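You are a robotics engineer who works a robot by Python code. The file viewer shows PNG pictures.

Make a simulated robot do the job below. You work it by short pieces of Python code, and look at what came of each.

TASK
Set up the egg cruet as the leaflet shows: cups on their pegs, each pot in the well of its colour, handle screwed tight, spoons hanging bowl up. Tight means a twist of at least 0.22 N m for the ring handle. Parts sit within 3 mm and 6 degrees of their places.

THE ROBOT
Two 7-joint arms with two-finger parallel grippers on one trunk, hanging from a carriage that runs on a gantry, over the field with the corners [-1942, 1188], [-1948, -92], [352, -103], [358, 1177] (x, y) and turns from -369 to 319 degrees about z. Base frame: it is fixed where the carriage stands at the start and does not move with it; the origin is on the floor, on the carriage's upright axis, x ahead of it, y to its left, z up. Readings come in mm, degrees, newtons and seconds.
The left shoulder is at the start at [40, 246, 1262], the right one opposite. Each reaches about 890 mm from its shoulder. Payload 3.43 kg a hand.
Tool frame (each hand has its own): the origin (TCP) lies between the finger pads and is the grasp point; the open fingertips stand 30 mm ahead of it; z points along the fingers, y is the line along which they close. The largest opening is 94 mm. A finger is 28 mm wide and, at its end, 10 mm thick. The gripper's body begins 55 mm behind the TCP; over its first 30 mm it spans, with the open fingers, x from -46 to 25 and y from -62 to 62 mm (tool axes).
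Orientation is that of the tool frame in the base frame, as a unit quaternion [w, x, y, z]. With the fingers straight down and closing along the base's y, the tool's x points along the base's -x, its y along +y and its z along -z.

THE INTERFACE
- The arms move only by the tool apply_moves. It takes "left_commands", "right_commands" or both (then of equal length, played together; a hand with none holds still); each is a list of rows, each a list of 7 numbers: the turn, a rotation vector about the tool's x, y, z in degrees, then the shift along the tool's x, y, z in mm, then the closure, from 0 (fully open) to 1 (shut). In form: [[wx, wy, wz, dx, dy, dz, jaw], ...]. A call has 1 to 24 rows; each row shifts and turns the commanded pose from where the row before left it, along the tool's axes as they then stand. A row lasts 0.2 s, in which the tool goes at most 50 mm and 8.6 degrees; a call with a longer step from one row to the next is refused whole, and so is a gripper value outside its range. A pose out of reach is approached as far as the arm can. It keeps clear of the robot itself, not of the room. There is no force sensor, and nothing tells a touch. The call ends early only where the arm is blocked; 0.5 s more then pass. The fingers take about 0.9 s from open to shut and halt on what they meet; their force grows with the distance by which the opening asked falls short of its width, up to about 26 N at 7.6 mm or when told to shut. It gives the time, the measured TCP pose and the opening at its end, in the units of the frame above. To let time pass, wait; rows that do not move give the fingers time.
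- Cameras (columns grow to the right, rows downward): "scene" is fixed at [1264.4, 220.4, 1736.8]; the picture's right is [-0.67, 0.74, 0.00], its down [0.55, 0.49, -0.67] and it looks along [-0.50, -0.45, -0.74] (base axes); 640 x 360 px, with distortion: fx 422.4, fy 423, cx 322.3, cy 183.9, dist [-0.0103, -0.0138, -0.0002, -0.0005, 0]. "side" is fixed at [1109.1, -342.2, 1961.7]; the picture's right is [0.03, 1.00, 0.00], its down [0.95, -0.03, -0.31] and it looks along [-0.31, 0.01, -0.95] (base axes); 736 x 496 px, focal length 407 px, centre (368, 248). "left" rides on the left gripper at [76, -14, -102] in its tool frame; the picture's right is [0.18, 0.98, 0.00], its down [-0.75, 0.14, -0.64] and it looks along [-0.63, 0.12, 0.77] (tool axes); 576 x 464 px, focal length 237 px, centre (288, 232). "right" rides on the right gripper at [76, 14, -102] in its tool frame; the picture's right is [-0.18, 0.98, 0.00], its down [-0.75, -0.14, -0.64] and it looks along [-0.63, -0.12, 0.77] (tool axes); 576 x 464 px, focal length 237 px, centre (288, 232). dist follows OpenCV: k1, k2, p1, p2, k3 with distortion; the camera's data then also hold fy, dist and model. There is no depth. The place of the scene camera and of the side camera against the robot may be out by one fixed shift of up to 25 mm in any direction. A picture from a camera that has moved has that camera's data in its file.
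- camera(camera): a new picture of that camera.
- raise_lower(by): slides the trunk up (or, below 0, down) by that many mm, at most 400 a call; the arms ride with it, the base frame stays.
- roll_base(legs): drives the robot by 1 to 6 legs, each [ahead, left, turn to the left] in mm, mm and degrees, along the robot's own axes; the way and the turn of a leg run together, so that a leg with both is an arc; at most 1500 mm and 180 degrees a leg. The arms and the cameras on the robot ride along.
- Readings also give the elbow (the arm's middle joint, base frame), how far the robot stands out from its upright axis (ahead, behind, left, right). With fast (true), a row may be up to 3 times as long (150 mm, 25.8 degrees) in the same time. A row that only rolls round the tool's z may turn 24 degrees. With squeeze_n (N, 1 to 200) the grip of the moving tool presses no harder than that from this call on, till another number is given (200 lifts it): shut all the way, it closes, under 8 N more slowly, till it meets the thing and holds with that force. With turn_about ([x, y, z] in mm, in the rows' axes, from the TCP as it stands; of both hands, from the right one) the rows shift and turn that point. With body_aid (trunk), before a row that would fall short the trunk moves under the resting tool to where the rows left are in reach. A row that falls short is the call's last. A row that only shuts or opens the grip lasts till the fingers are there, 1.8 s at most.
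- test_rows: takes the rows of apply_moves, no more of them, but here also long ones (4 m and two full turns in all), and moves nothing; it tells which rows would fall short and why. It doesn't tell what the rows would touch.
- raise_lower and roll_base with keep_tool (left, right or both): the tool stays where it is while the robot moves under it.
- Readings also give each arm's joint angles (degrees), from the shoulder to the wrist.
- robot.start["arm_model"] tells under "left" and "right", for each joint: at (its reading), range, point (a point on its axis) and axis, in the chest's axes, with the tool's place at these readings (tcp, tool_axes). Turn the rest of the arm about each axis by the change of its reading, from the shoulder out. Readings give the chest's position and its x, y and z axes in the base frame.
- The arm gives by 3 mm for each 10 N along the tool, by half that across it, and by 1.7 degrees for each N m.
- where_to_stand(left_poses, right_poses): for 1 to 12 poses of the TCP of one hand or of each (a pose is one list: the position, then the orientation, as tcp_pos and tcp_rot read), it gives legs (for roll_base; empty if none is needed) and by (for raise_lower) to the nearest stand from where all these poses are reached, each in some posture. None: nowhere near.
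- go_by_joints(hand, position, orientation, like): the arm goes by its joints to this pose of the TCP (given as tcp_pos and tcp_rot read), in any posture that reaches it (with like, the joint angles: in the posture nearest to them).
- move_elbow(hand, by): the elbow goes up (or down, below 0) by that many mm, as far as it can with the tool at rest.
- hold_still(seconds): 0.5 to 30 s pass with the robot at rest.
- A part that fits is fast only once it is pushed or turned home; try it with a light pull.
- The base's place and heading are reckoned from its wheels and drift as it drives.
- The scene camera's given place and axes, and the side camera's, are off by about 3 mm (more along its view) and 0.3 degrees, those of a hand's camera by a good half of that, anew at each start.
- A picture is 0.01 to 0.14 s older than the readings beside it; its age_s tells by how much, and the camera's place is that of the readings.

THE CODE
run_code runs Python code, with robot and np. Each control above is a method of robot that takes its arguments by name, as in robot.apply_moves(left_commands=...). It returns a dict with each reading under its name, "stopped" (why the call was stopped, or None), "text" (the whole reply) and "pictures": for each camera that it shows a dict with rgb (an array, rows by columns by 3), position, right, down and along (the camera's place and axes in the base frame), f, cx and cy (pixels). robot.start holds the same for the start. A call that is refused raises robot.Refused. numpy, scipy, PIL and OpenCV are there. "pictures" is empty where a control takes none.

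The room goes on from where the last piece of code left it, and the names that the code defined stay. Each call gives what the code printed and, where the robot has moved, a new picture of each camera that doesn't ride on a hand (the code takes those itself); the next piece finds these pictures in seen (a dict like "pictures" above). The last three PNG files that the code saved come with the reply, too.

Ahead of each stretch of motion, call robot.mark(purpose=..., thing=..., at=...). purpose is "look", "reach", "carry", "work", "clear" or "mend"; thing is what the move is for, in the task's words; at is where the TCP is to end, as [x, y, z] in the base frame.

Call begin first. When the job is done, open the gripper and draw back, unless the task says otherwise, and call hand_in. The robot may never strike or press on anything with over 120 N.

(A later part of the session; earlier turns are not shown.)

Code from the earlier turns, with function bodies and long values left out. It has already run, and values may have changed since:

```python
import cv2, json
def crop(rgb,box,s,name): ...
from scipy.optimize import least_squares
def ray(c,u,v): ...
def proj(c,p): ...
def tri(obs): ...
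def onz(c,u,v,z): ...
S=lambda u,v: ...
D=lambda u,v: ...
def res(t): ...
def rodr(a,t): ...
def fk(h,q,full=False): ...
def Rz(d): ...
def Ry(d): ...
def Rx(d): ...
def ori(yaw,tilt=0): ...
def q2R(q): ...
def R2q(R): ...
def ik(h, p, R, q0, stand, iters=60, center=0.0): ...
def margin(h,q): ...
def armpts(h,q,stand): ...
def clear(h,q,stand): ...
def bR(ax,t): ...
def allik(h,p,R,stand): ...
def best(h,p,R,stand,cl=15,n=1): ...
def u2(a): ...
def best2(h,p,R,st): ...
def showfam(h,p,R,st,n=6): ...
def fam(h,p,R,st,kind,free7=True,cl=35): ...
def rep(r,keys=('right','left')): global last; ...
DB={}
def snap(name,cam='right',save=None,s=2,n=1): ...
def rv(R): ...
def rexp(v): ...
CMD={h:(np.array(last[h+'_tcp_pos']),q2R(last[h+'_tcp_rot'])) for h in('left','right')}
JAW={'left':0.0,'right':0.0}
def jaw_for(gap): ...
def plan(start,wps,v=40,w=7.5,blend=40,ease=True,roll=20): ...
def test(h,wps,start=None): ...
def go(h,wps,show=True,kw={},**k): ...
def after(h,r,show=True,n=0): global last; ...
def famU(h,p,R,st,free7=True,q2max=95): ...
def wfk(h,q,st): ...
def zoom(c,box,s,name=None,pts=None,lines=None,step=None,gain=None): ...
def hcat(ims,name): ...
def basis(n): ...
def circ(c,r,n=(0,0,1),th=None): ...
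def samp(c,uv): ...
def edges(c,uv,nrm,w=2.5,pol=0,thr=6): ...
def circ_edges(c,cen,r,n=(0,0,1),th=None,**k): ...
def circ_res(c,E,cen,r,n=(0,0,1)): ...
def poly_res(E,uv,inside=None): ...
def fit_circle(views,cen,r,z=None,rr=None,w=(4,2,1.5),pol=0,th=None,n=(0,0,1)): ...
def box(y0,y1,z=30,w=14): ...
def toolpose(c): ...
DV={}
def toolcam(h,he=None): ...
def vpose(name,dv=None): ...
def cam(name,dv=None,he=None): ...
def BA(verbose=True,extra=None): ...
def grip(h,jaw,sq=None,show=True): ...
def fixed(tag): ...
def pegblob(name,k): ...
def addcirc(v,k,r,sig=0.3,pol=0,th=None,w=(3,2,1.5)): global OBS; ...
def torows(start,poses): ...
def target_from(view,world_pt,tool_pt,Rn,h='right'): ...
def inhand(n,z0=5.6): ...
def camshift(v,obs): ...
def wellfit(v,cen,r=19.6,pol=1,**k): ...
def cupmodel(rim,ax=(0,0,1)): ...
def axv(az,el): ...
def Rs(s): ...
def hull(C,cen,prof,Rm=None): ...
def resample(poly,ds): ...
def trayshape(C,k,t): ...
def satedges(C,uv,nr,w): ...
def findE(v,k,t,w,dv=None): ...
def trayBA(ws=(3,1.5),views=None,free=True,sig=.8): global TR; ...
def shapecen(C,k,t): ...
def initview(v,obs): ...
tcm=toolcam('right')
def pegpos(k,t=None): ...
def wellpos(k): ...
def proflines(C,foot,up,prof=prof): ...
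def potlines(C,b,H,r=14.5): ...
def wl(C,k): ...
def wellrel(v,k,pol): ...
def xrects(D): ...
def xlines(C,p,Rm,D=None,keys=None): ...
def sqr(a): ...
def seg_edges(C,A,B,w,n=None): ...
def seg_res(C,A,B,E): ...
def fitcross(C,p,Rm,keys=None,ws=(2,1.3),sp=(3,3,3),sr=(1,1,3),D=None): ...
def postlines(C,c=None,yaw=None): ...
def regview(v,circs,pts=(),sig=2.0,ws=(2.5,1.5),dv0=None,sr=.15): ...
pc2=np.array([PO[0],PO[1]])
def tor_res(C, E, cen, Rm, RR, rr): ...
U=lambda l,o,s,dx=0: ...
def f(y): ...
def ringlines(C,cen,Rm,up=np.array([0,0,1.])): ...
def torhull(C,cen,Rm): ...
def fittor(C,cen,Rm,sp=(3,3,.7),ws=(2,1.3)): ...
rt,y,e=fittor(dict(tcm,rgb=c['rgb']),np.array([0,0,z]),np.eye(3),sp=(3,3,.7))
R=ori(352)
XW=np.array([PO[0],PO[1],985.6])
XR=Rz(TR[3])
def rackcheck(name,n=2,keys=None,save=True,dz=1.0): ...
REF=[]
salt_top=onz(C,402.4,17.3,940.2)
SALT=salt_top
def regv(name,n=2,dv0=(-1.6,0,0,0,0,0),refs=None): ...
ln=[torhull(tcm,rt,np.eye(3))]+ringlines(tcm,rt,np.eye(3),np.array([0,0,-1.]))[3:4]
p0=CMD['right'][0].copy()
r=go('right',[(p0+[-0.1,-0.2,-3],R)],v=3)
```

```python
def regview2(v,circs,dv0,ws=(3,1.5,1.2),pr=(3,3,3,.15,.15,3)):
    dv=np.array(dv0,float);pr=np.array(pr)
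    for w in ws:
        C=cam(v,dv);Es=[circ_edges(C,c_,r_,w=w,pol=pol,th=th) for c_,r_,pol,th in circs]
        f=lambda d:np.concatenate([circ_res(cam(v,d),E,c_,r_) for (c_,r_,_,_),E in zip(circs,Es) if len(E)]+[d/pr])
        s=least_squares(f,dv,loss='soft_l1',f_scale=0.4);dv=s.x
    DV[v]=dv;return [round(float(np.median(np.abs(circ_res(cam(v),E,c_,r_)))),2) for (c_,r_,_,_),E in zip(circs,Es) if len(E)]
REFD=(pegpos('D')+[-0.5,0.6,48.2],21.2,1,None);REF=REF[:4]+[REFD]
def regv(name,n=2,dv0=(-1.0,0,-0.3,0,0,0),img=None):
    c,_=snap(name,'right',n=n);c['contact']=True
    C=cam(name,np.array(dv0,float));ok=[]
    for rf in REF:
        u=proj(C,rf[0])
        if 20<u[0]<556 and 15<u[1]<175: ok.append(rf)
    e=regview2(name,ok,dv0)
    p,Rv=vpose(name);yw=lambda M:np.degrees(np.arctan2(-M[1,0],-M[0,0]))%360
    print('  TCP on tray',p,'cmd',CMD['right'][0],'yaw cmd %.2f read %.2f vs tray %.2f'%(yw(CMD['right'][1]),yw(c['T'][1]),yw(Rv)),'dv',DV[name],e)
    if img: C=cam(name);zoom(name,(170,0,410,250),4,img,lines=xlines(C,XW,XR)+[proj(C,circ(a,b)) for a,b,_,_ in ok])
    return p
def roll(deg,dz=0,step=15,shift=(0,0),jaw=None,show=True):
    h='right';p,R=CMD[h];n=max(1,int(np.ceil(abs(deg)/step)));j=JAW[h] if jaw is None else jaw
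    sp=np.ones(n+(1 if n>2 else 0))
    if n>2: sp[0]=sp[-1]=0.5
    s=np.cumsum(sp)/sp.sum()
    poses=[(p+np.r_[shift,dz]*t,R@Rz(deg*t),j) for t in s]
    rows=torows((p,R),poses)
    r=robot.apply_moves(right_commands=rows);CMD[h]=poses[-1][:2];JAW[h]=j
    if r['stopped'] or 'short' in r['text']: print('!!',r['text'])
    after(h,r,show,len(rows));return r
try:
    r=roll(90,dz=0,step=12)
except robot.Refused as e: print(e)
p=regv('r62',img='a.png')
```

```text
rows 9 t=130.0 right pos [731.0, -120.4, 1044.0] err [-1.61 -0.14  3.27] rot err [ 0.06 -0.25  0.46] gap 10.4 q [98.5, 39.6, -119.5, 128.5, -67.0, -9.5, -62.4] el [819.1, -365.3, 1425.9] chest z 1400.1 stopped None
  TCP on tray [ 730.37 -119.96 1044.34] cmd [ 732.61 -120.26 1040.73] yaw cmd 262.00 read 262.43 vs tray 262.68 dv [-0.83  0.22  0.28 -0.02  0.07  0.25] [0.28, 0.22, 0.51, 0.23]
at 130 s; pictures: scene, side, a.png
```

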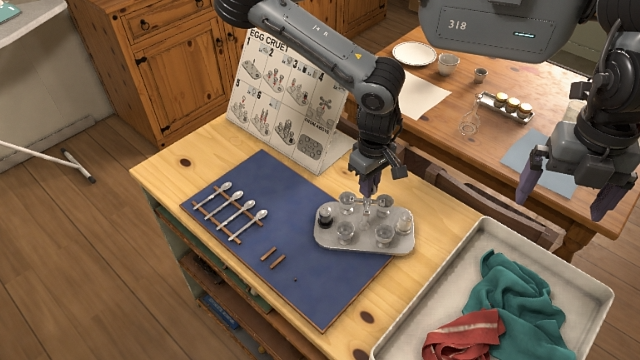

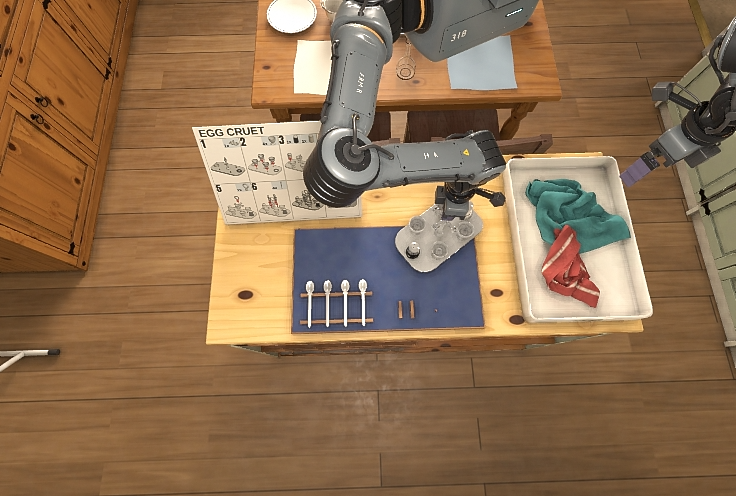

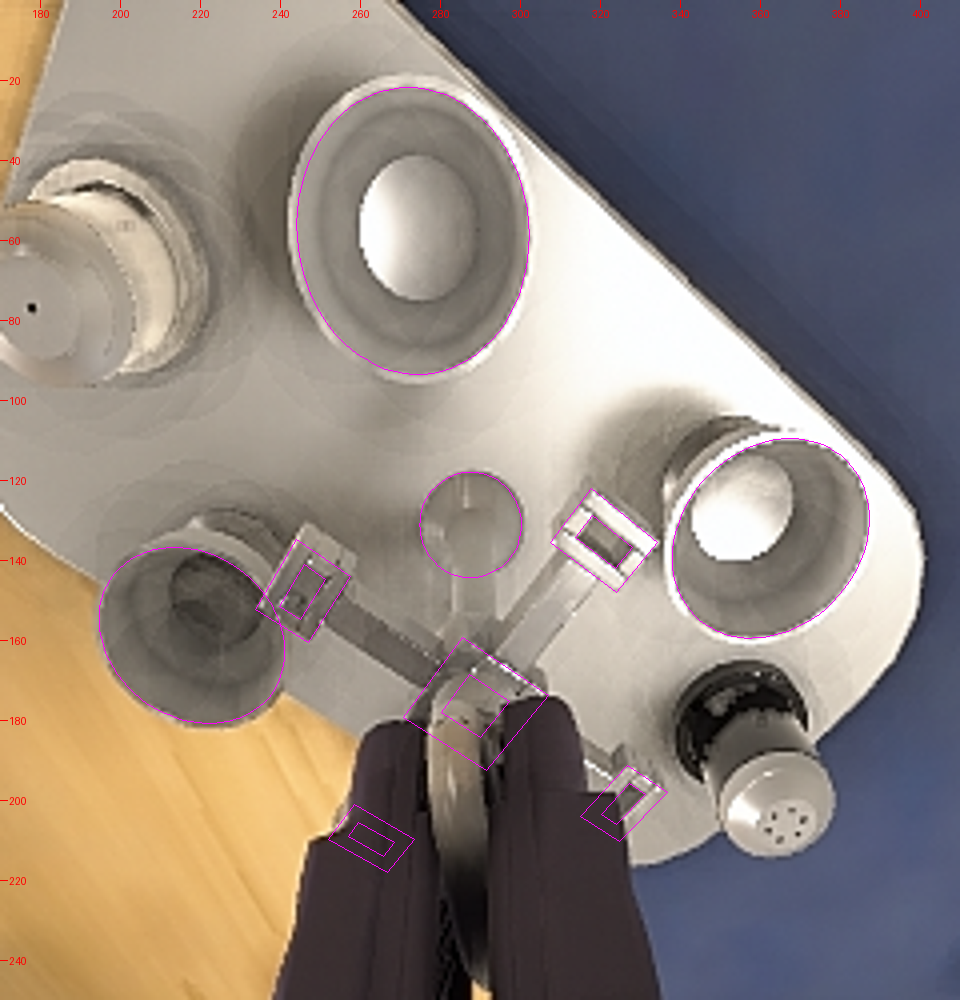

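```python
r=roll(135,dz=0,step=14)
p=regv('r63')
r=roll(85,dz=0,step=14)
p=regv('r64',img='a.png')
```

```text
rows 11 t=132.5 right pos [730.6, -121.2, 1044.1] err [-2.01 -0.94  3.37] rot err [0.26 0.   0.38] gap 10.4 q [91.0, 42.3, -110.7, 127.6, -73.2, -11.5, 70.8] el [818.0, -379.0, 1396.9] chest z 1402.4 stopped None
  TCP on tray [ 729.97 -119.15 1044.32] cmd [ 732.61 -120.26 1040.73] yaw cmd 127.00 read 127.38 vs tray 127.25 dv [-0.77  1.26  0.52  0.02 -0.08 -0.14] [0.33, 0.37, 0.18]
rows 8 t=134.4 right pos [731.7, -120.0, 1044.2] err [-0.91  0.26  3.47] rot err [ 0.04 -0.11  0.35] gap 10.4 q [92.7, 41.6, -113.0, 127.6, -71.6, -11.3, 156.2] el [816.9, -375.3, 1404.1] chest z 1404.5 stopped None
  TCP on tray [ 730.05 -119.29 1042.88] cmd [ 732.61 -120.26 1040.73] yaw cmd 42.00 read 42.38 vs tray 42.41 dv [-1.42  0.68 -0.48 -0.01  0.04  0.04] [0.19, 0.19, 0.31]
at 134 s; pictures: scene, side, a.png
```

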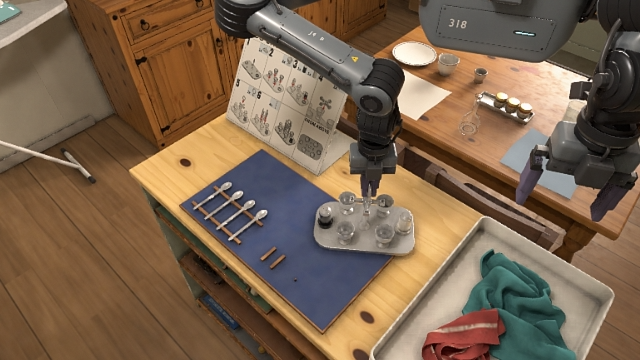

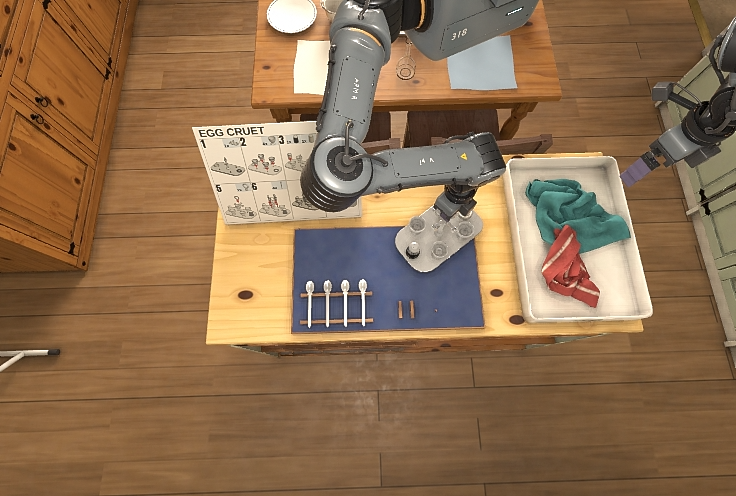

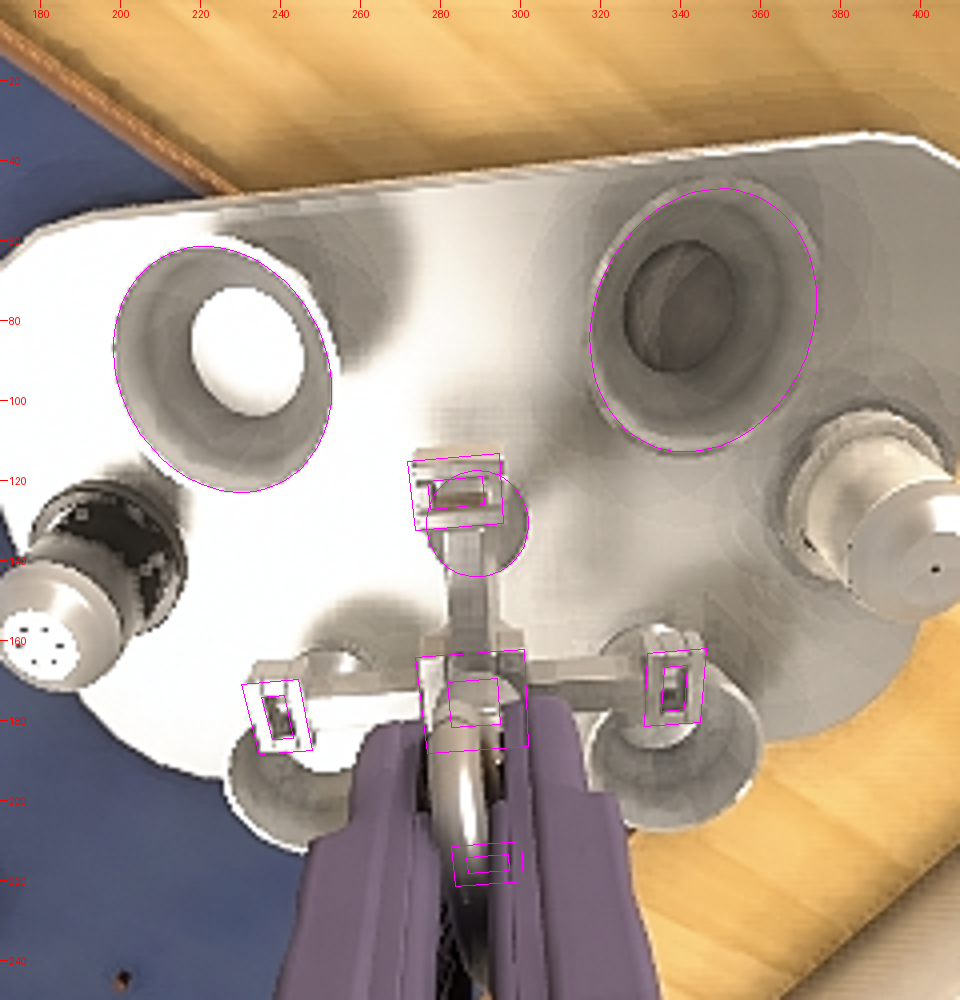

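```python
def ringz(name):
    c=DB[name];p,Rv=vpose(name)
    y=np.zeros(4);cen=np.array([0,0,13.2]);C=dict(tcm,rgb=c['rgb'])
    for w in(2.5,1.5,1.2):
        uv,nr=resample(torhull(C,cen+y[:3],Rz(y[3])),1.5);E=edges(C,uv,nr,w=w,pol=0)
        s=least_squares(lambda y:np.r_[poly_res(E,torhull(C,cen+y[:3],Rz(y[3])))/.7,y/np.r_[1,2,3,3]],y,loss='soft_l1',f_scale=.5,jac='3-point');y=s.x
    print('  ring in tool',cen+y[:3],'yaw %.2f'%y[3],'world',p+Rv@(cen+y[:3]),'e %.2f'%np.median(np.abs(s.fun)));return cen+y[:3],y[3]
p0,Rc=CMD['right']
r=go('right',[(p0+[-0.3,0.3,2.0],Rc)],v=4)
r=grip('right',jaw_for(56))
p=regv('r65');a=ringz('r65')
r=roll(-180,step=23)
r=grip('right',1.0)
r=roll(180,dz=-1.2,step=18)
p=regv('r66')
hcat([zoom('r65',(250,140,330,260),6,lines=[torhull(tcm,a[0],Rz(a[1]))]),zoom('r64',(250,140,330,260),6),zoom('r66',(250,140,330,260),6)],'a.png')
```

```text
rows 1 t=134.7 right pos [731.6, -120.1, 1044.2] err [-0.71 -0.14  1.47] rot err [ 0.19 -0.17  0.31] gap 10.4 q [92.7, 41.7, -113.0, 127.7, -71.7, -11.4, 156.3] el [817.1, -374.5, 1403.0] chest z 1404.3 stopped None
rows 1 t=135.9 right pos [731.0, -122.4, 1044.2] err [-1.31 -2.44  1.47] rot err [ 0.08 -0.21  0.31] gap 56.7 q [92.7, 41.8, -113.0, 127.7, -71.7, -11.4, 156.2] el [816.2, -377.2, 1402.6] chest z 1404.5 stopped None
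  TCP on tray [ 730.11 -120.96 1043.05] cmd [ 732.31 -119.96 1042.73] yaw cmd 42.00 read 42.31 vs tray 42.34 dv [-0.38  0.78 -1.74 -0.    0.07  0.03] [0.18, 0.2, 0.25]
  ring in tool [-1.59  0.95 13.76] yaw -0.00 world [ 730.68 -119.18 1029.29] e 0.23
rows 9 t=138.2 right pos [731.9, -120.4, 1043.4] err [-0.41 -0.44  0.67] rot err [0.11 0.04 0.31] gap 56.7 q [102.5, 37.3, -125.6, 128.0, -61.6, -8.5, -22.0] el [818.2, -355.7, 1450.0] chest z 1403.8 stopped None
rows 1 t=139.1 right pos [731.9, -119.4, 1042.7] err [-0.41  0.56 -0.03] rot err [0.11 0.04 0.31] gap 10.4 q [102.5, 37.3, -125.5, 128.1, -61.6, -8.4, -22.0] el [818.2, -355.7, 1450.0] chest z 1403.7 stopped None
rows 11 t=141.7 right pos [730.4, -120.5, 1042.3] err [-1.91 -0.54  0.77] rot err [-0.26  0.02 -0.16] gap 10.4 q [93.1, 41.3, -113.4, 127.6, -71.6, -11.0, 157.0] el [817.4, -373.6, 1402.4] chest z 1402.1 stopped None
  TCP on tray [ 729.14 -119.96 1042.52] cmd [ 732.31 -119.96 1041.53] yaw cmd 42.00 read 41.83 vs tray 42.00 dv [-0.9   0.83 -0.   -0.03  0.    0.17] [0.17, 0.2, 0.26]
at 142 s; pictures: scene, side, a.png
```

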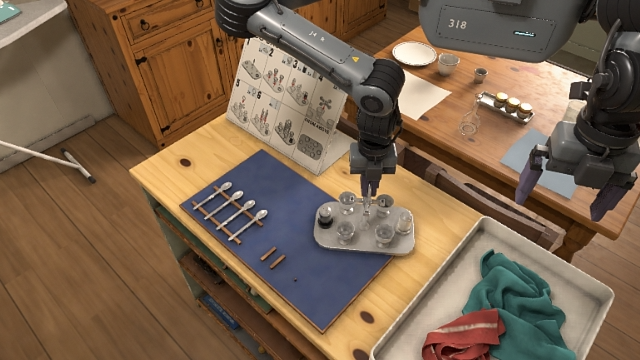

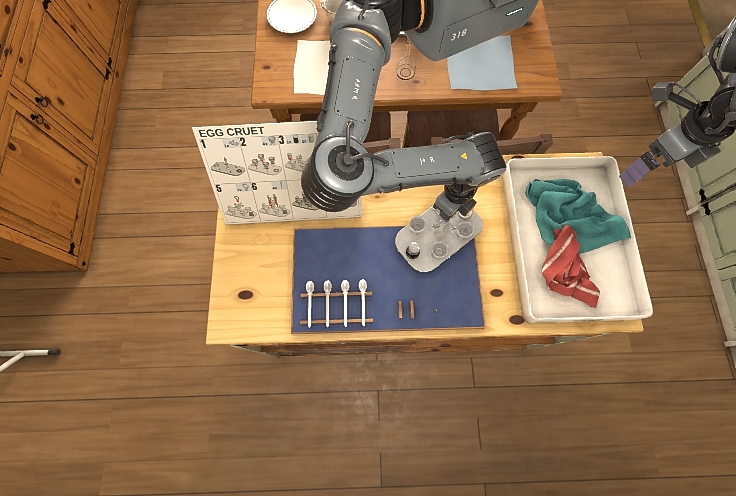

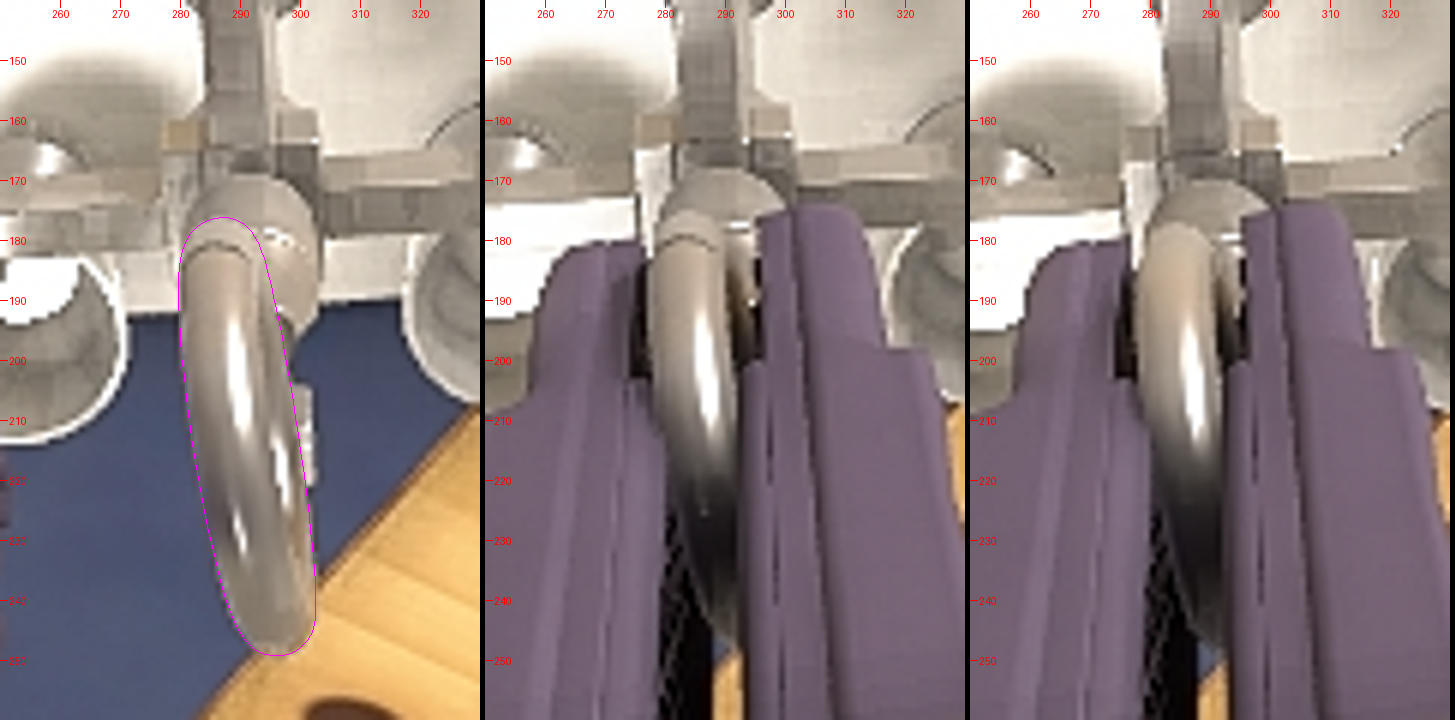

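```python
r=grip('right',jaw_for(56))
p=regv('r67',n=3);a=ringz('r67')
r=roll(-180,step=23)
p=regv('r68',n=3);b=ringz('r68')
hcat([zoom('r65',(265,150,315,215),9),zoom('r67',(265,150,315,215),9),zoom('r68',(265,150,315,215),9)],'a.png')
fixed('2');hcat([zoom('sc2',(345,175,390,230),10),zoom('sd2',(420,200,470,250),10)],'b.png')
```

```text
rows 1 t=142.6 right pos [730.9, -120.1, 1042.2] err [-1.41 -0.14  0.67] rot err [-0.21 -0.08 -0.16] gap 56.2 q [93.0, 41.4, -113.5, 127.6, -71.5, -11.2, 157.0] el [817.4, -373.6, 1402.4] chest z 1402.1 stopped None
  TCP on tray [ 729.9  -120.2  1041.88] cmd [ 732.31 -119.96 1041.53] yaw cmd 42.00 read 41.74 vs tray 41.81 dv [-1.11  0.38 -1.01 -0.    0.06  0.07] [0.21, 0.18, 0.23]
  ring in tool [-0.88  0.45 12.15] yaw 0.00 world [ 730.27 -119.32 1029.72] e 0.30
rows 9 t=144.8 right pos [731.9, -120.4, 1042.7] err [-0.41 -0.44  1.17] rot err [-0.04  0.11  0.2 ] gap 56.2 q [102.8, 37.4, -125.0, 128.4, -62.3, -8.1, -21.7] el [816.8, -354.8, 1444.9] chest z 1400.1 stopped None
  TCP on tray [ 731.34 -119.97 1042.9 ] cmd [ 732.31 -119.96 1041.53] yaw cmd 222.00 read 222.20 vs tray 222.59 dv [-0.33  0.16  0.36  0.36  0.03  0.39] [0.2, 0.3, 0.11]
  ring in tool [-2.02 -0.81 14.29] yaw 0.20 world [ 729.3  -120.65 1028.6 ] e 0.39
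at 145 s; pictures: scene, side, a.png, b.png
```

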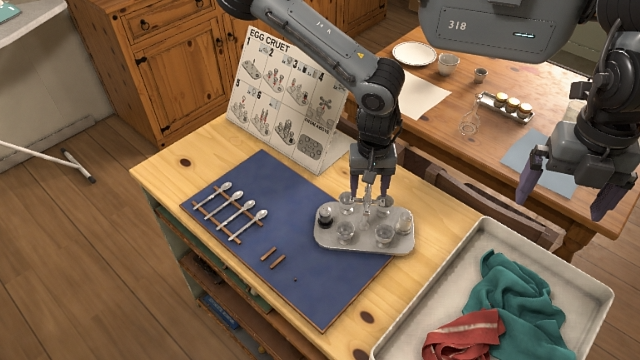

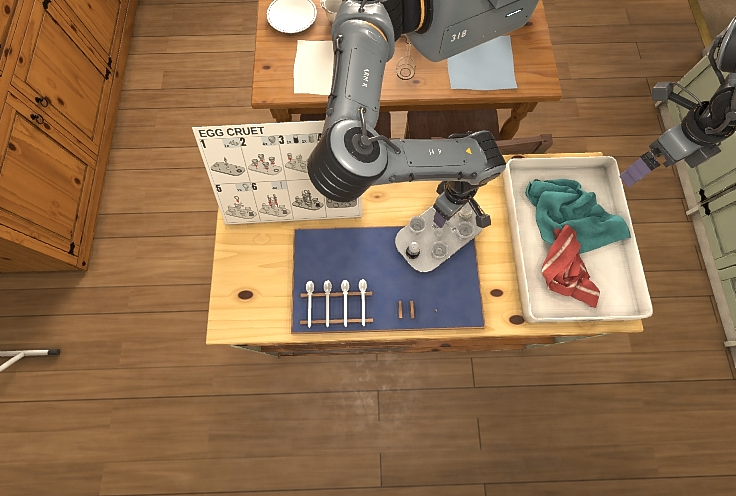

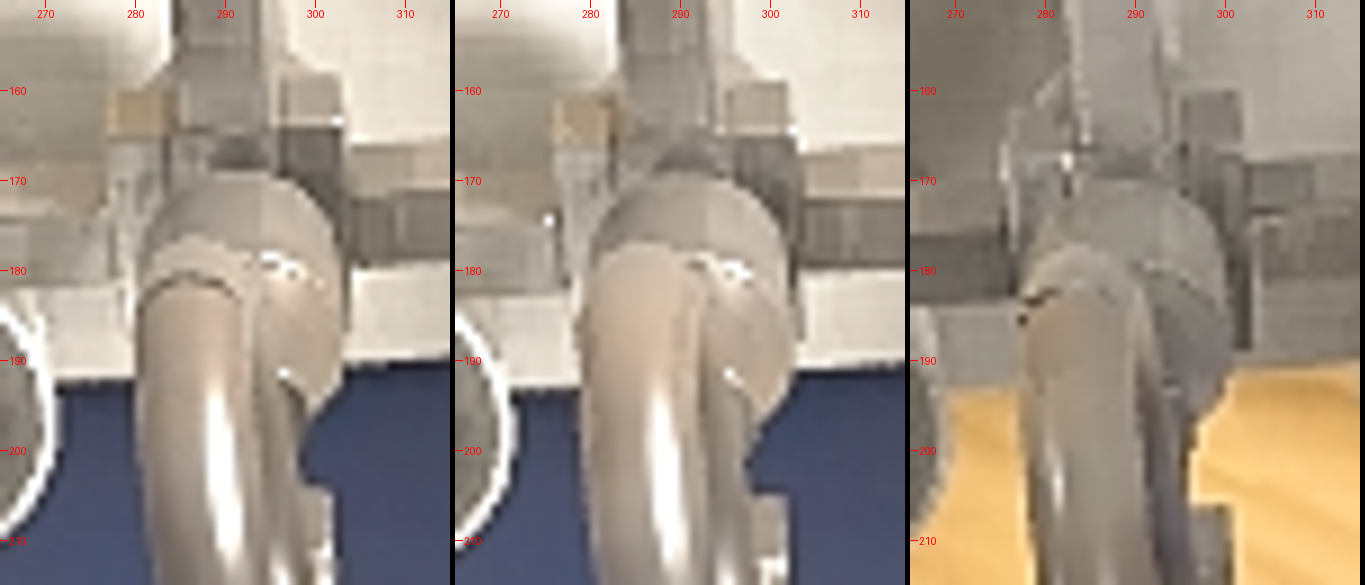

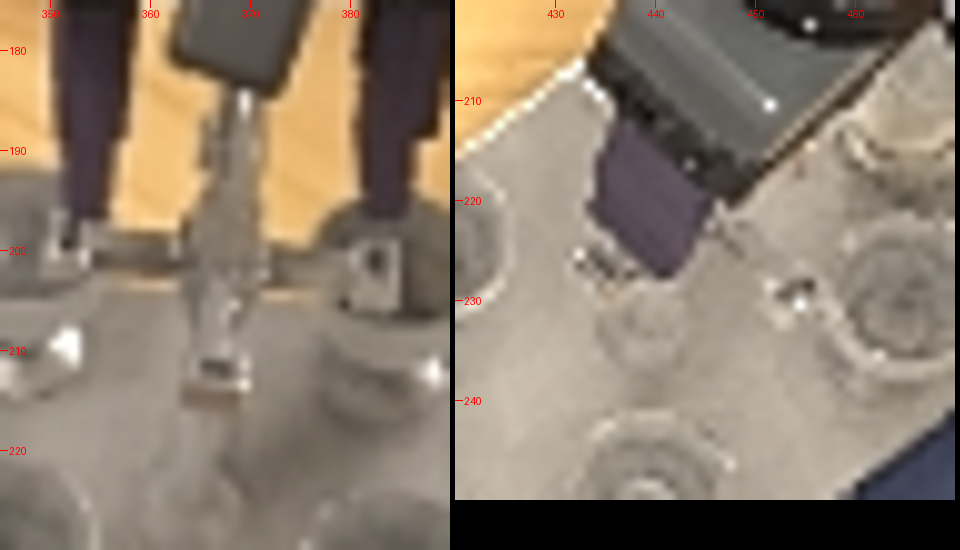

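```python
def gradimg(v):
    g=cv2.cvtColor(DB[v]['rgb'],cv2.COLOR_RGB2GRAY).astype(np.float32);return cv2.resize(g,None,fx=5,fy=5,interpolation=cv2.INTER_CUBIC)
def match(A,B,uv,hw,sw=5,guess=None):
    k=5;u,v=int(round(uv[0]*k)),int(round(uv[1]*k));hx,hy=(hw,hw) if np.isscalar(hw) else hw;hx,hy=int(hx*k),int(hy*k);s=int(sw*k)
    gu,gv=(0,0) if guess is None else (int(round(guess[0]*k)),int(round(guess[1]*k)))
    t=A[v-hy:v+hy,u-hx:u+hx];S_=B[max(0,v+gv-hy-s):v+gv+hy+s,max(0,u+gu-hx-s):u+gu+hx+s]
    m=cv2.matchTemplate(S_,t,cv2.TM_CCOEFF_NORMED);j,i=np.unravel_index(m.argmax(),m.shape)
    def sub(a,b,c): return 0.5*(a-c)/(a-2*b+c) if a-2*b+c!=0 else 0
    di=sub(*m[j,i-1:i+2]) if 0<i<m.shape[1]-1 else 0;dj=sub(*m[j-1:j+2,i]) if 0<j<m.shape[0]-1 else 0
    return np.array([max(0,u+gu-hx-s)+i+di-(u-hx),max(0,v+gv-hy-s)+j+dj-(v-hy)])/k,m.max()
def advance(v,ref='r65'):
    A,B=gradimg(ref),gradimg(v);C=cam(ref)
    Ps=[XW+XR@(36*u2(90*k)) for k in(0,2,3)]+[np.r_[REF[0][0][:2],920],np.r_[REF[1][0][:2],920],SALT,wellpos('K')+[0,0,57]]
    hs=[8,8,8,26,26,14,14];uv=[proj(C,p) for p in Ps];ms=[match(A,B,u,h) for u,h in zip(uv,hs)]
    f=lambda d:np.concatenate([(proj(cam(ref,DV[ref]+d),p)-u-m[0])/.15 for p,u,m in zip(Ps,uv,ms)]+[d/[3,3,3,.2,.2,3]])
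    s=least_squares(f,np.zeros(6),loss='soft_l1');C2=cam(ref,DV[ref]+s.x);out=[]
    p,Rv=vpose(ref)
    for pt,hw in((np.r_[730.2,-119.4,1029.5]+Rv@[-18,0,-11.5],(10,7)),(np.r_[730.2,-119.4,1029.5]+Rv@[19,0,9],(9,6))):
        u=proj(C,pt);m,q=match(A,B,u,hw);d=u+m-proj(C2,pt);g=proj(C2,pt-[0,0,1])-proj(C2,pt);out.append((round(float(d@g/(g@g)),2),round(float(q),2)))
    print('  camera moved',s.x,'res %.2f'%np.abs(s.fun[:-6]*.15).mean(),'ring advance since',ref,out)
advance('r67')
r=grip('right',1.0)
r=roll(90,dz=-0.4,step=18);p=regv('r69')
r=roll(90,dz=-0.3,step=18)
r=grip('right',jaw_for(56))
p=regv('r70',n=3);advance('r70')
```

```text
camera moved [-0.36  0.79 -1.15 -0.29 -0.04 -0.57] res 0.18 ring advance since r65 [(-0.46, 0.95), (0.35, 0.67)]
rows 1 t=146.0 right pos [731.6, -120.2, 1042.6] err [-0.71 -0.24  1.07] rot err [ 0.15 -0.07  0.09] gap 10.4 q [102.7, 37.4, -125.0, 128.4, -62.3, -8.1, -21.5] el [816.8, -354.8, 1444.9] chest z 1400.1 stopped None
rows 6 t=147.6 right pos [731.5, -120.6, 1042.4] err [-0.81 -0.64  1.27] rot err [ 0.05  0.1  -0.16] gap 10.4 q [97.4, 39.8, -119.2, 127.7, -66.9, -10.0, 67.4] el [822.3, -366.2, 1424.0] chest z 1404.4 stopped None
  TCP on tray [ 730.54 -119.82 1042.95] cmd [ 732.31 -119.96 1041.13] yaw cmd 132.00 read 131.80 vs tray 131.74 dv [-0.28  0.9   0.62 -0.02 -0.04 -0.07] [0.43, 0.5, 0.17]
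rows 6 t=149.1 right pos [730.8, -119.5, 1042.4] err [-1.51  0.46  1.57] rot err [-0.07 -0.15  0.09] gap 10.4 q [92.2, 41.4, -113.1, 127.3, -71.6, -11.7, 156.3] el [818.1, -373.9, 1403.1] chest z 1404.5 stopped None
rows 1 t=150.2 right pos [730.9, -119.6, 1042.4] err [-1.41  0.36  1.57] rot err [-0.07 -0.15  0.09] gap 56.4 q [92.2, 41.4, -113.1, 127.3, -71.6, -11.7, 156.3] el [818.1, -373.9, 1403.1] chest z 1404.5 stopped None
  TCP on tray [ 729.35 -120.05 1041.49] cmd [ 732.31 -119.96 1040.83] yaw cmd 42.00 read 42.10 vs tray 42.18 dv [-1.49 -0.76 -0.6  -0.01 -0.01  0.08] [0.14, 0.16, 0.29]
  camera moved [-0.57  0.99 -1.46 -0.21  0.1  -0.13] res 0.17 ring advance since r65 [(0.05, 0.95), (0.68, 0.74)]
at 150 s; pictures: scene, side
```

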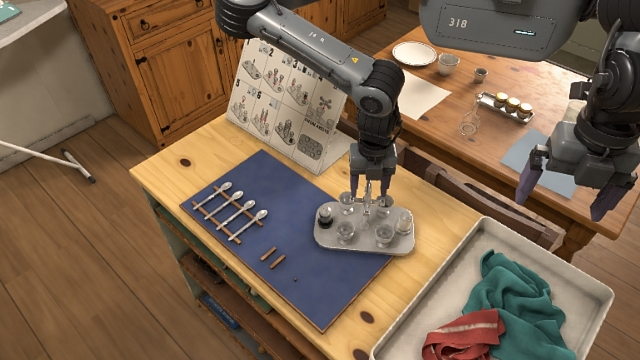

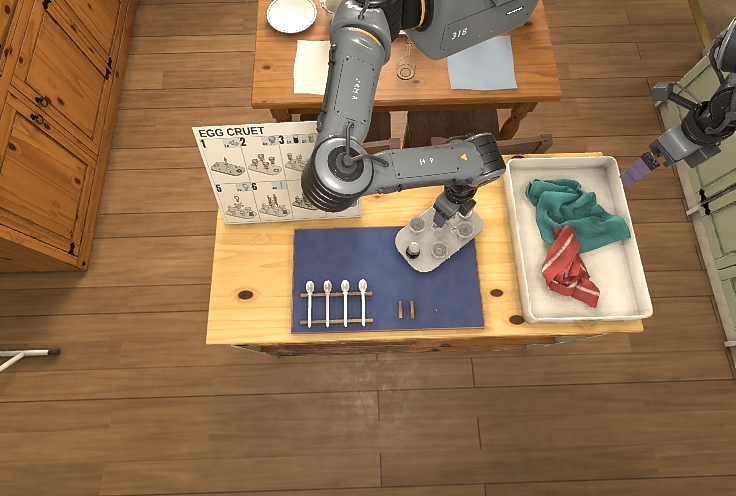

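```python
def ringfit(views,z0=1029,fixxy=None):
    y=np.array([730,-119.6,z0])
    for w in(2.5,1.5,1.2):
        Es=[]
        for v in views:
            C=cam(v);Rv=vpose(v)[1];uv,nr=resample(torhull(C,y,Rv),1.2);Es.append(edges(C,uv,nr,w=w,pol=0))
        f=lambda y:np.concatenate([poly_res(E,torhull(cam(v),y,vpose(v)[1]))/.7 for v,E in zip(views,Es)]+([(y[:2]-fixxy)/.05] if fixxy is not None else []))
        s=least_squares(f,y,loss='soft_l1',f_scale=.5,jac='3-point');y=s.x
    return y,np.median(np.abs(s.fun))
y,e=ringfit(['r67','r68']);print(y,e)
for v in('r65','r67','r68','r70'): print(v,*ringfit([v],fixxy=y[:2]))
def rl(v,y):
    C=cam(v);return [torhull(C,y,vpose(v)[1]),proj(C,circ(y-[0,0,40.8],7.9))]+xlines(C,XW,XR,keys=['hub','f0','f1','f2','f3'])
hcat([zoom(v,(268,150,313,258),7.5,lines=rl(v,y)) for v in('r65','r67','r68','r70')],'a.png')
hcat([zoom(v,(268,150,313,258),7.5) for v in('r65','r67','r68','r70')],'b.png')
for v in ['r58','r59','r60','r61','r62','r63','r64','r65','r66','r67','r68','r69','r70']: print(v,'cmd %.1f read %.1f cam %.1f reg %.1f'%(DB[v]['cp'][2],DB[v]['tp'][2],DB[v]['position'][2]-102,vpose(v)[0][2]))
```

```text
[ 730.48 -119.45 1028.68] 0.3968308306918473
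r65 [ 730.47 -119.38 1029.72] 0.28929320647573886
r67 [ 730.46 -119.29 1029.43] 0.29676235226145564
r68 [ 730.49 -119.82 1030.1 ] 0.5968593370646299
r70 [ 730.46 -119.38 1028.59] 0.267479057053
r58 cmd 1053.7 read 1054.2 cam 1056.0 reg 1054.1
r59 cmd 1046.7 read 1047.6 cam 1047.6 reg 1047.6
r60 cmd 1043.7 read 1044.3 cam 1044.9 reg 1044.3
r61 cmd 1040.7 read 1044.3 cam 1045.0 reg 1044.3
r62 cmd 1040.7 read 1044.0 cam 1044.4 reg 1044.3
r63 cmd 1040.7 read 1044.1 cam 1043.3 reg 1044.3
r64 cmd 1040.7 read 1044.2 cam 1042.4 reg 1042.9
r65 cmd 1042.7 read 1044.2 cam 1045.1 reg 1043.0
r66 cmd 1041.5 read 1042.3 cam 1042.9 reg 1042.5
r67 cmd 1041.5 read 1042.2 cam 1043.6 reg 1041.9
r68 cmd 1041.5 read 1042.7 cam 1042.4 reg 1042.9
r69 cmd 1041.1 read 1042.4 cam 1042.2 reg 1042.9
r70 cmd 1040.8 read 1042.4 cam 1041.7 reg 1041.5
at 150 s; pictures: a.png, b.png
```

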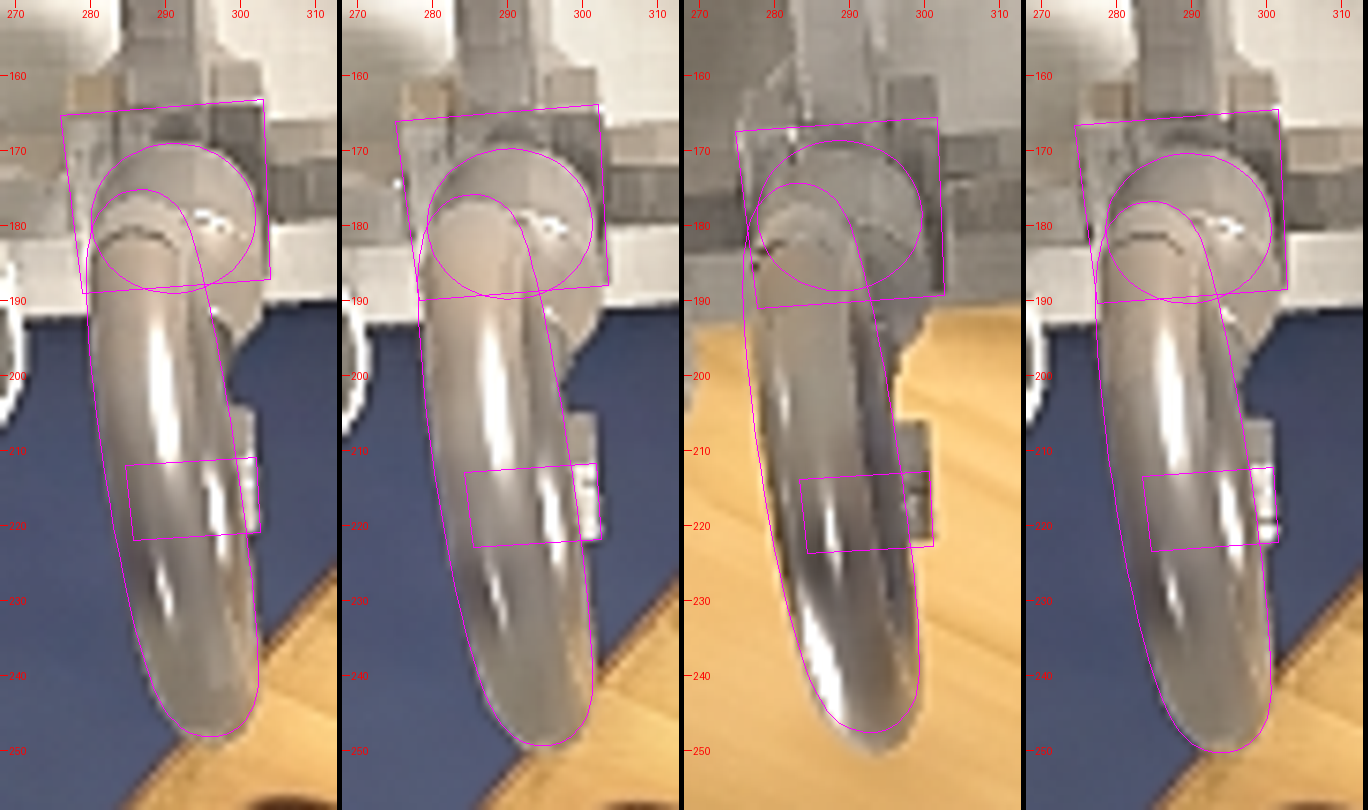

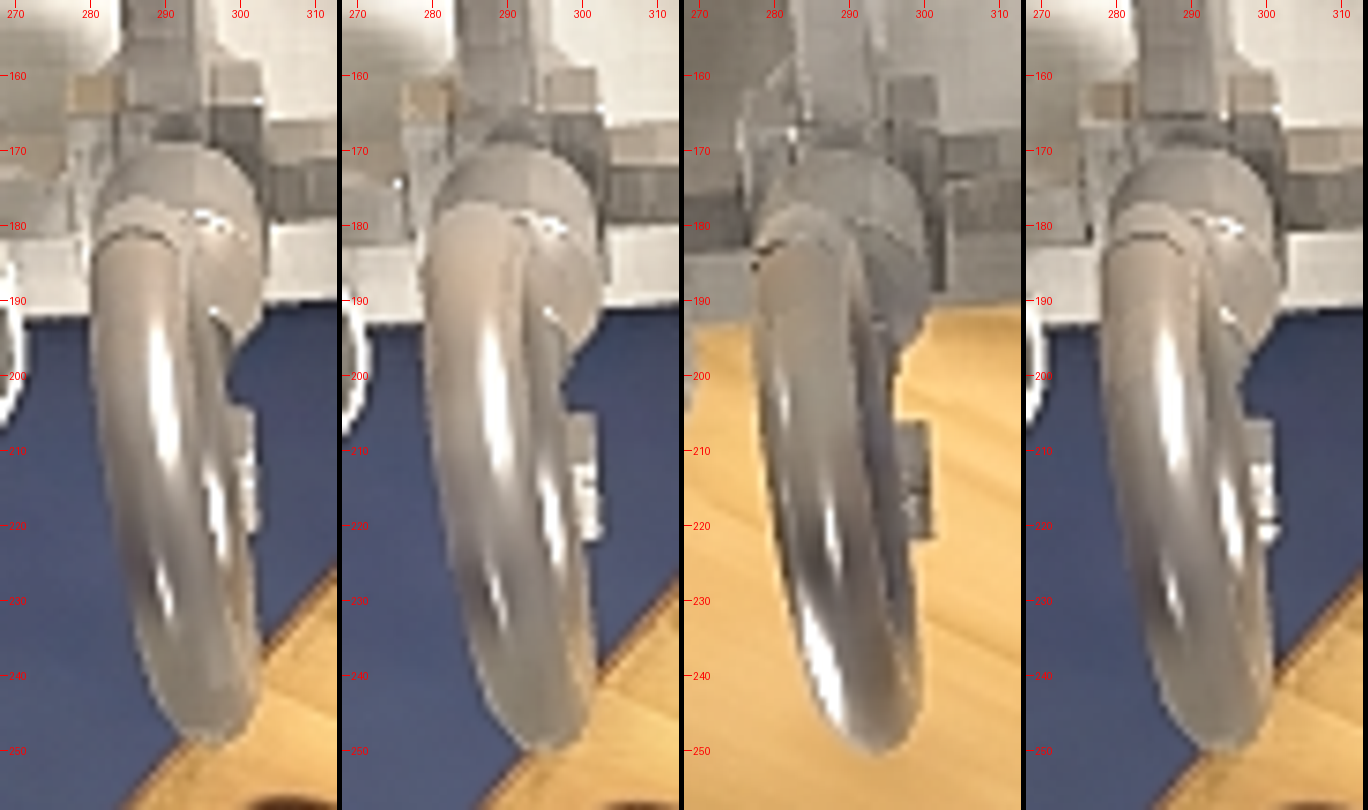

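```python
NS=[71]
def stroke(incs,sq,dz=-0.6):
    roll(-180,step=23,shift=(0,0),show=False)
    g0=grip('right',1.0,sq)['right_finger_gap'];tot=0
    for a in incs:
        r=roll(a,dz=dz*a/180,step=16,show=False);tot+=a
        n='r%d'%NS[0];NS[0]+=1
        print(n,'turned',tot,'gap',r['right_finger_gap'],end='');regv(n,n=1)
        if r['right_finger_gap']>g0+0.6 or abs(DV[n][5])>1.0 or r['stopped']: print('SEAT?');return False
    grip('right',jaw_for(56),show=False)
    n='r%d'%NS[0];NS[0]+=1;regv(n,n=2);print('ring',*ringfit([n],fixxy=np.array([730.47,-119.4]),z0=1028))
    return True
ok=stroke([60,60,60],12)
```

```text
rows 1 t=155.4 right pos [731.1, -119.7, 1042.0] err [-1.21  0.26  1.17] rot err [ 0.    0.   -0.06] gap 10.9 q [102.4, 37.2, -125.3, 128.1, -62.0, -8.4, -21.4] el [819.8, -353.3, 1445.0] chest z 1401.7 stopped None
r71 turned 60 gap 10.8  TCP on tray [ 730.8  -119.37 1040.9 ] cmd [ 732.31 -119.96 1040.63] yaw cmd 162.00 read 162.14 vs tray 162.56 dv [ 0.04  0.56 -1.05 -0.07  0.04  0.41] [0.46, 0.47, 0.62, 0.16]
r72 turned 120 gap 10.8  TCP on tray [ 729.65 -120.01 1041.76] cmd [ 732.31 -119.96 1040.43] yaw cmd 102.00 read 102.07 vs tray 102.14 dv [-1.28  0.21  0.37  0.06 -0.18  0.07] [0.27, 0.43, 0.71, 0.25]
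r73 turned 180 gap 10.8  TCP on tray [ 729.55 -119.78 1040.82] cmd [ 732.31 -119.96 1040.23] yaw cmd 42.00 read 41.77 vs tray 41.92 dv [-0.58  0.21 -0.58 -0.02  0.02  0.14] [0.17, 0.19, 0.3]
  TCP on tray [ 730.19 -120.42 1040.85] cmd [ 732.31 -119.96 1040.23] yaw cmd 42.00 read 42.21 vs tray 42.23 dv [-1.02  0.34 -0.56 -0.01  0.05  0.02] [0.18, 0.2, 0.29]
ring [ 730.47 -119.39 1028.08] 0.26229204048957727
at 161 s; pictures: scene, side
```

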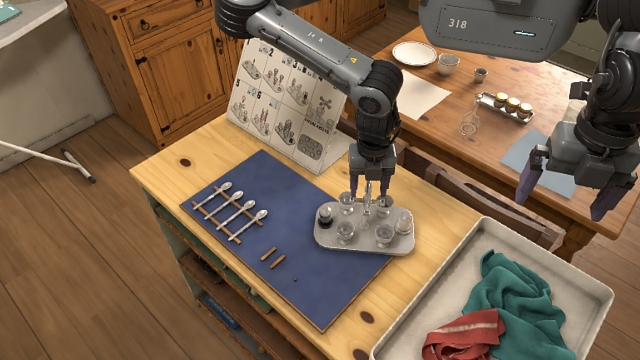

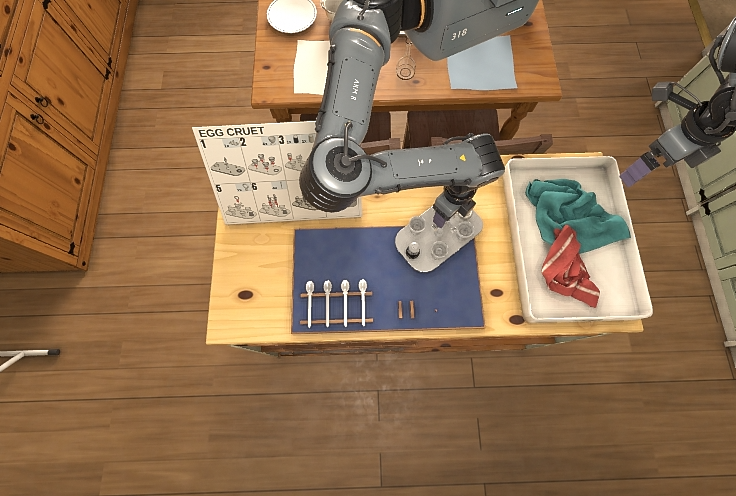

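```python
ok=stroke([45,45,45,45],12,dz=-0.5)
```

```text
rows 1 t=165.5 right pos [731.1, -120.8, 1041.7] err [-1.21 -0.84  1.47] rot err [0.21 0.08 0.09] gap 11.0 q [101.6, 37.8, -124.6, 128.0, -62.3, -9.0, -22.1] el [819.8, -357.3, 1441.6] chest z 1403.2 stopped None
r75 turned 45 gap 10.9  TCP on tray [ 730.79 -119.94 1041.09] cmd [ 732.31 -119.96 1040.11] yaw cmd 177.00 read 176.97 vs tray 177.20 dv [-0.45  0.94 -0.11  0.17 -0.    0.23] [0.41, 0.26, 0.61, 0.15]
r76 turned 90 gap 10.9  TCP on tray [ 730.52 -119.6  1041.72] cmd [ 732.31 -119.96 1039.98] yaw cmd 132.00 read 131.74 vs tray 131.65 dv [-0.7   1.17  0.79 -0.02 -0.02 -0.09] [0.45, 0.49, 0.19]
r77 turned 135 gap 10.9  TCP on tray [ 729.61 -120.24 1041.12] cmd [ 732.31 -119.96 1039.86] yaw cmd 87.00 read 86.95 vs tray 86.92 dv [-0.62  0.25 -0.3   0.12 -0.18 -0.03] [0.29, 0.31, 0.55, 0.27]
r78 turned 180 gap 10.9  TCP on tray [ 729.34 -119.69 1040.3 ] cmd [ 732.31 -119.96 1039.73] yaw cmd 42.00 read 42.13 vs tray 42.20 dv [-1.53  1.38 -0.86  0.    0.05  0.07] [0.19, 0.16, 0.19]
  TCP on tray [ 730.07 -120.12 1041.16] cmd [ 732.31 -119.96 1039.73] yaw cmd 42.00 read 42.14 vs tray 42.19 dv [-1.15  0.29 -0.84 -0.02  0.03  0.05] [0.18, 0.23, 0.29]
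ring [ 730.47 -119.39 1027.51] 0.2893437387669029
at 171 s; pictures: scene, side
```

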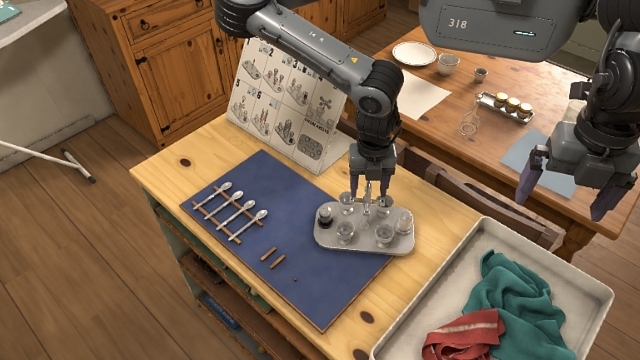

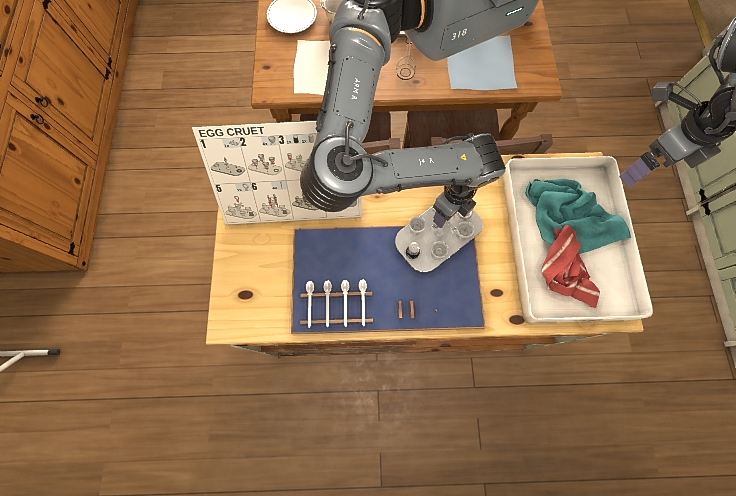

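```python
ok=stroke([26,26,26,26,26,25,25],11,dz=-0.55)
```

```text
rows 1 t=176.4 right pos [730.6, -119.7, 1043.0] err [-1.71  0.26  3.27] rot err [-0.15  0.07  0.2 ] gap 10.8 q [102.6, 37.4, -125.2, 128.3, -62.1, -8.4, -21.8] el [817.3, -356.5, 1447.4] chest z 1400.3 stopped None
r80 turned 26 gap 10.8  TCP on tray [ 730.37 -120.02 1041.18] cmd [ 732.31 -119.96 1039.65] yaw cmd 196.00 read 196.03 vs tray 196.50 dv [-0.46  0.15 -1.07  0.18  0.02  0.47] [0.38, 0.28, 0.58, 0.21]
r81 turned 52 gap 10.8  TCP on tray [ 732.42 -119.58 1041.96] cmd [ 732.31 -119.96 1039.57] yaw cmd 170.00 read 170.08 vs tray 170.44 dv [2.01 1.   0.16 0.02 1.09 0.36] [0.53, 0.21, 0.5, 0.25]
r82 turned 78 gap 10.8  TCP on tray [ 730.42 -119.43 1042.31] cmd [ 732.31 -119.96 1039.5 ] yaw cmd 144.00 read 144.22 vs tray 144.29 dv [-0.31  0.42 -0.12 -0.11  0.07  0.08] [0.47, 0.67, 0.22]
r83 turned 104 gap 10.8  TCP on tray [ 730.13 -119.59 1042.16] cmd [ 732.31 -119.96 1039.42] yaw cmd 118.00 read 118.07 vs tray 118.02 dv [-0.56 -0.6   0.04  0.08  0.   -0.05] [0.42, 0.49, 0.19]
r84 turned 130 gap 10.8  TCP on tray [ 729.36 -120.34 1041.59] cmd [ 732.31 -119.96 1039.34] yaw cmd 92.00 read 91.93 vs tray 92.14 dv [-1.32 -0.41 -0.72  0.43 -0.32  0.21] [0.3, 0.34, 0.41, 0.2]
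r85 turned 155 gap 10.8  TCP on tray [ 729.7  -119.82 1040.74] cmd [ 732.31 -119.96 1039.26] yaw cmd 67.00 read 67.00 vs tray 67.35 dv [-0.61  0.33 -1.31  0.27  0.06  0.35] [0.2, 0.2, 0.34]
r86 turned 180 gap 10.8  TCP on tray [ 729.7  -119.6  1040.73] cmd [ 732.31 -119.96 1039.18] yaw cmd 42.00 read 42.01 vs tray 42.27 dv [-0.77 -0.08 -1.07 -0.02  0.    0.26] [0.2, 0.17, 0.26]
  TCP on tray [ 729.82 -119.82 1040.74] cmd [ 732.31 -119.96 1039.18] yaw cmd 42.00 read 42.20 vs tray 42.40 dv [-0.51  0.25 -0.63 -0.05  0.01  0.2 ] [0.47, 0.18, 0.19]
ring [ 730.45 -118.94 1026.62] 0.2775110919104854
at 183 s; pictures: scene, side
```

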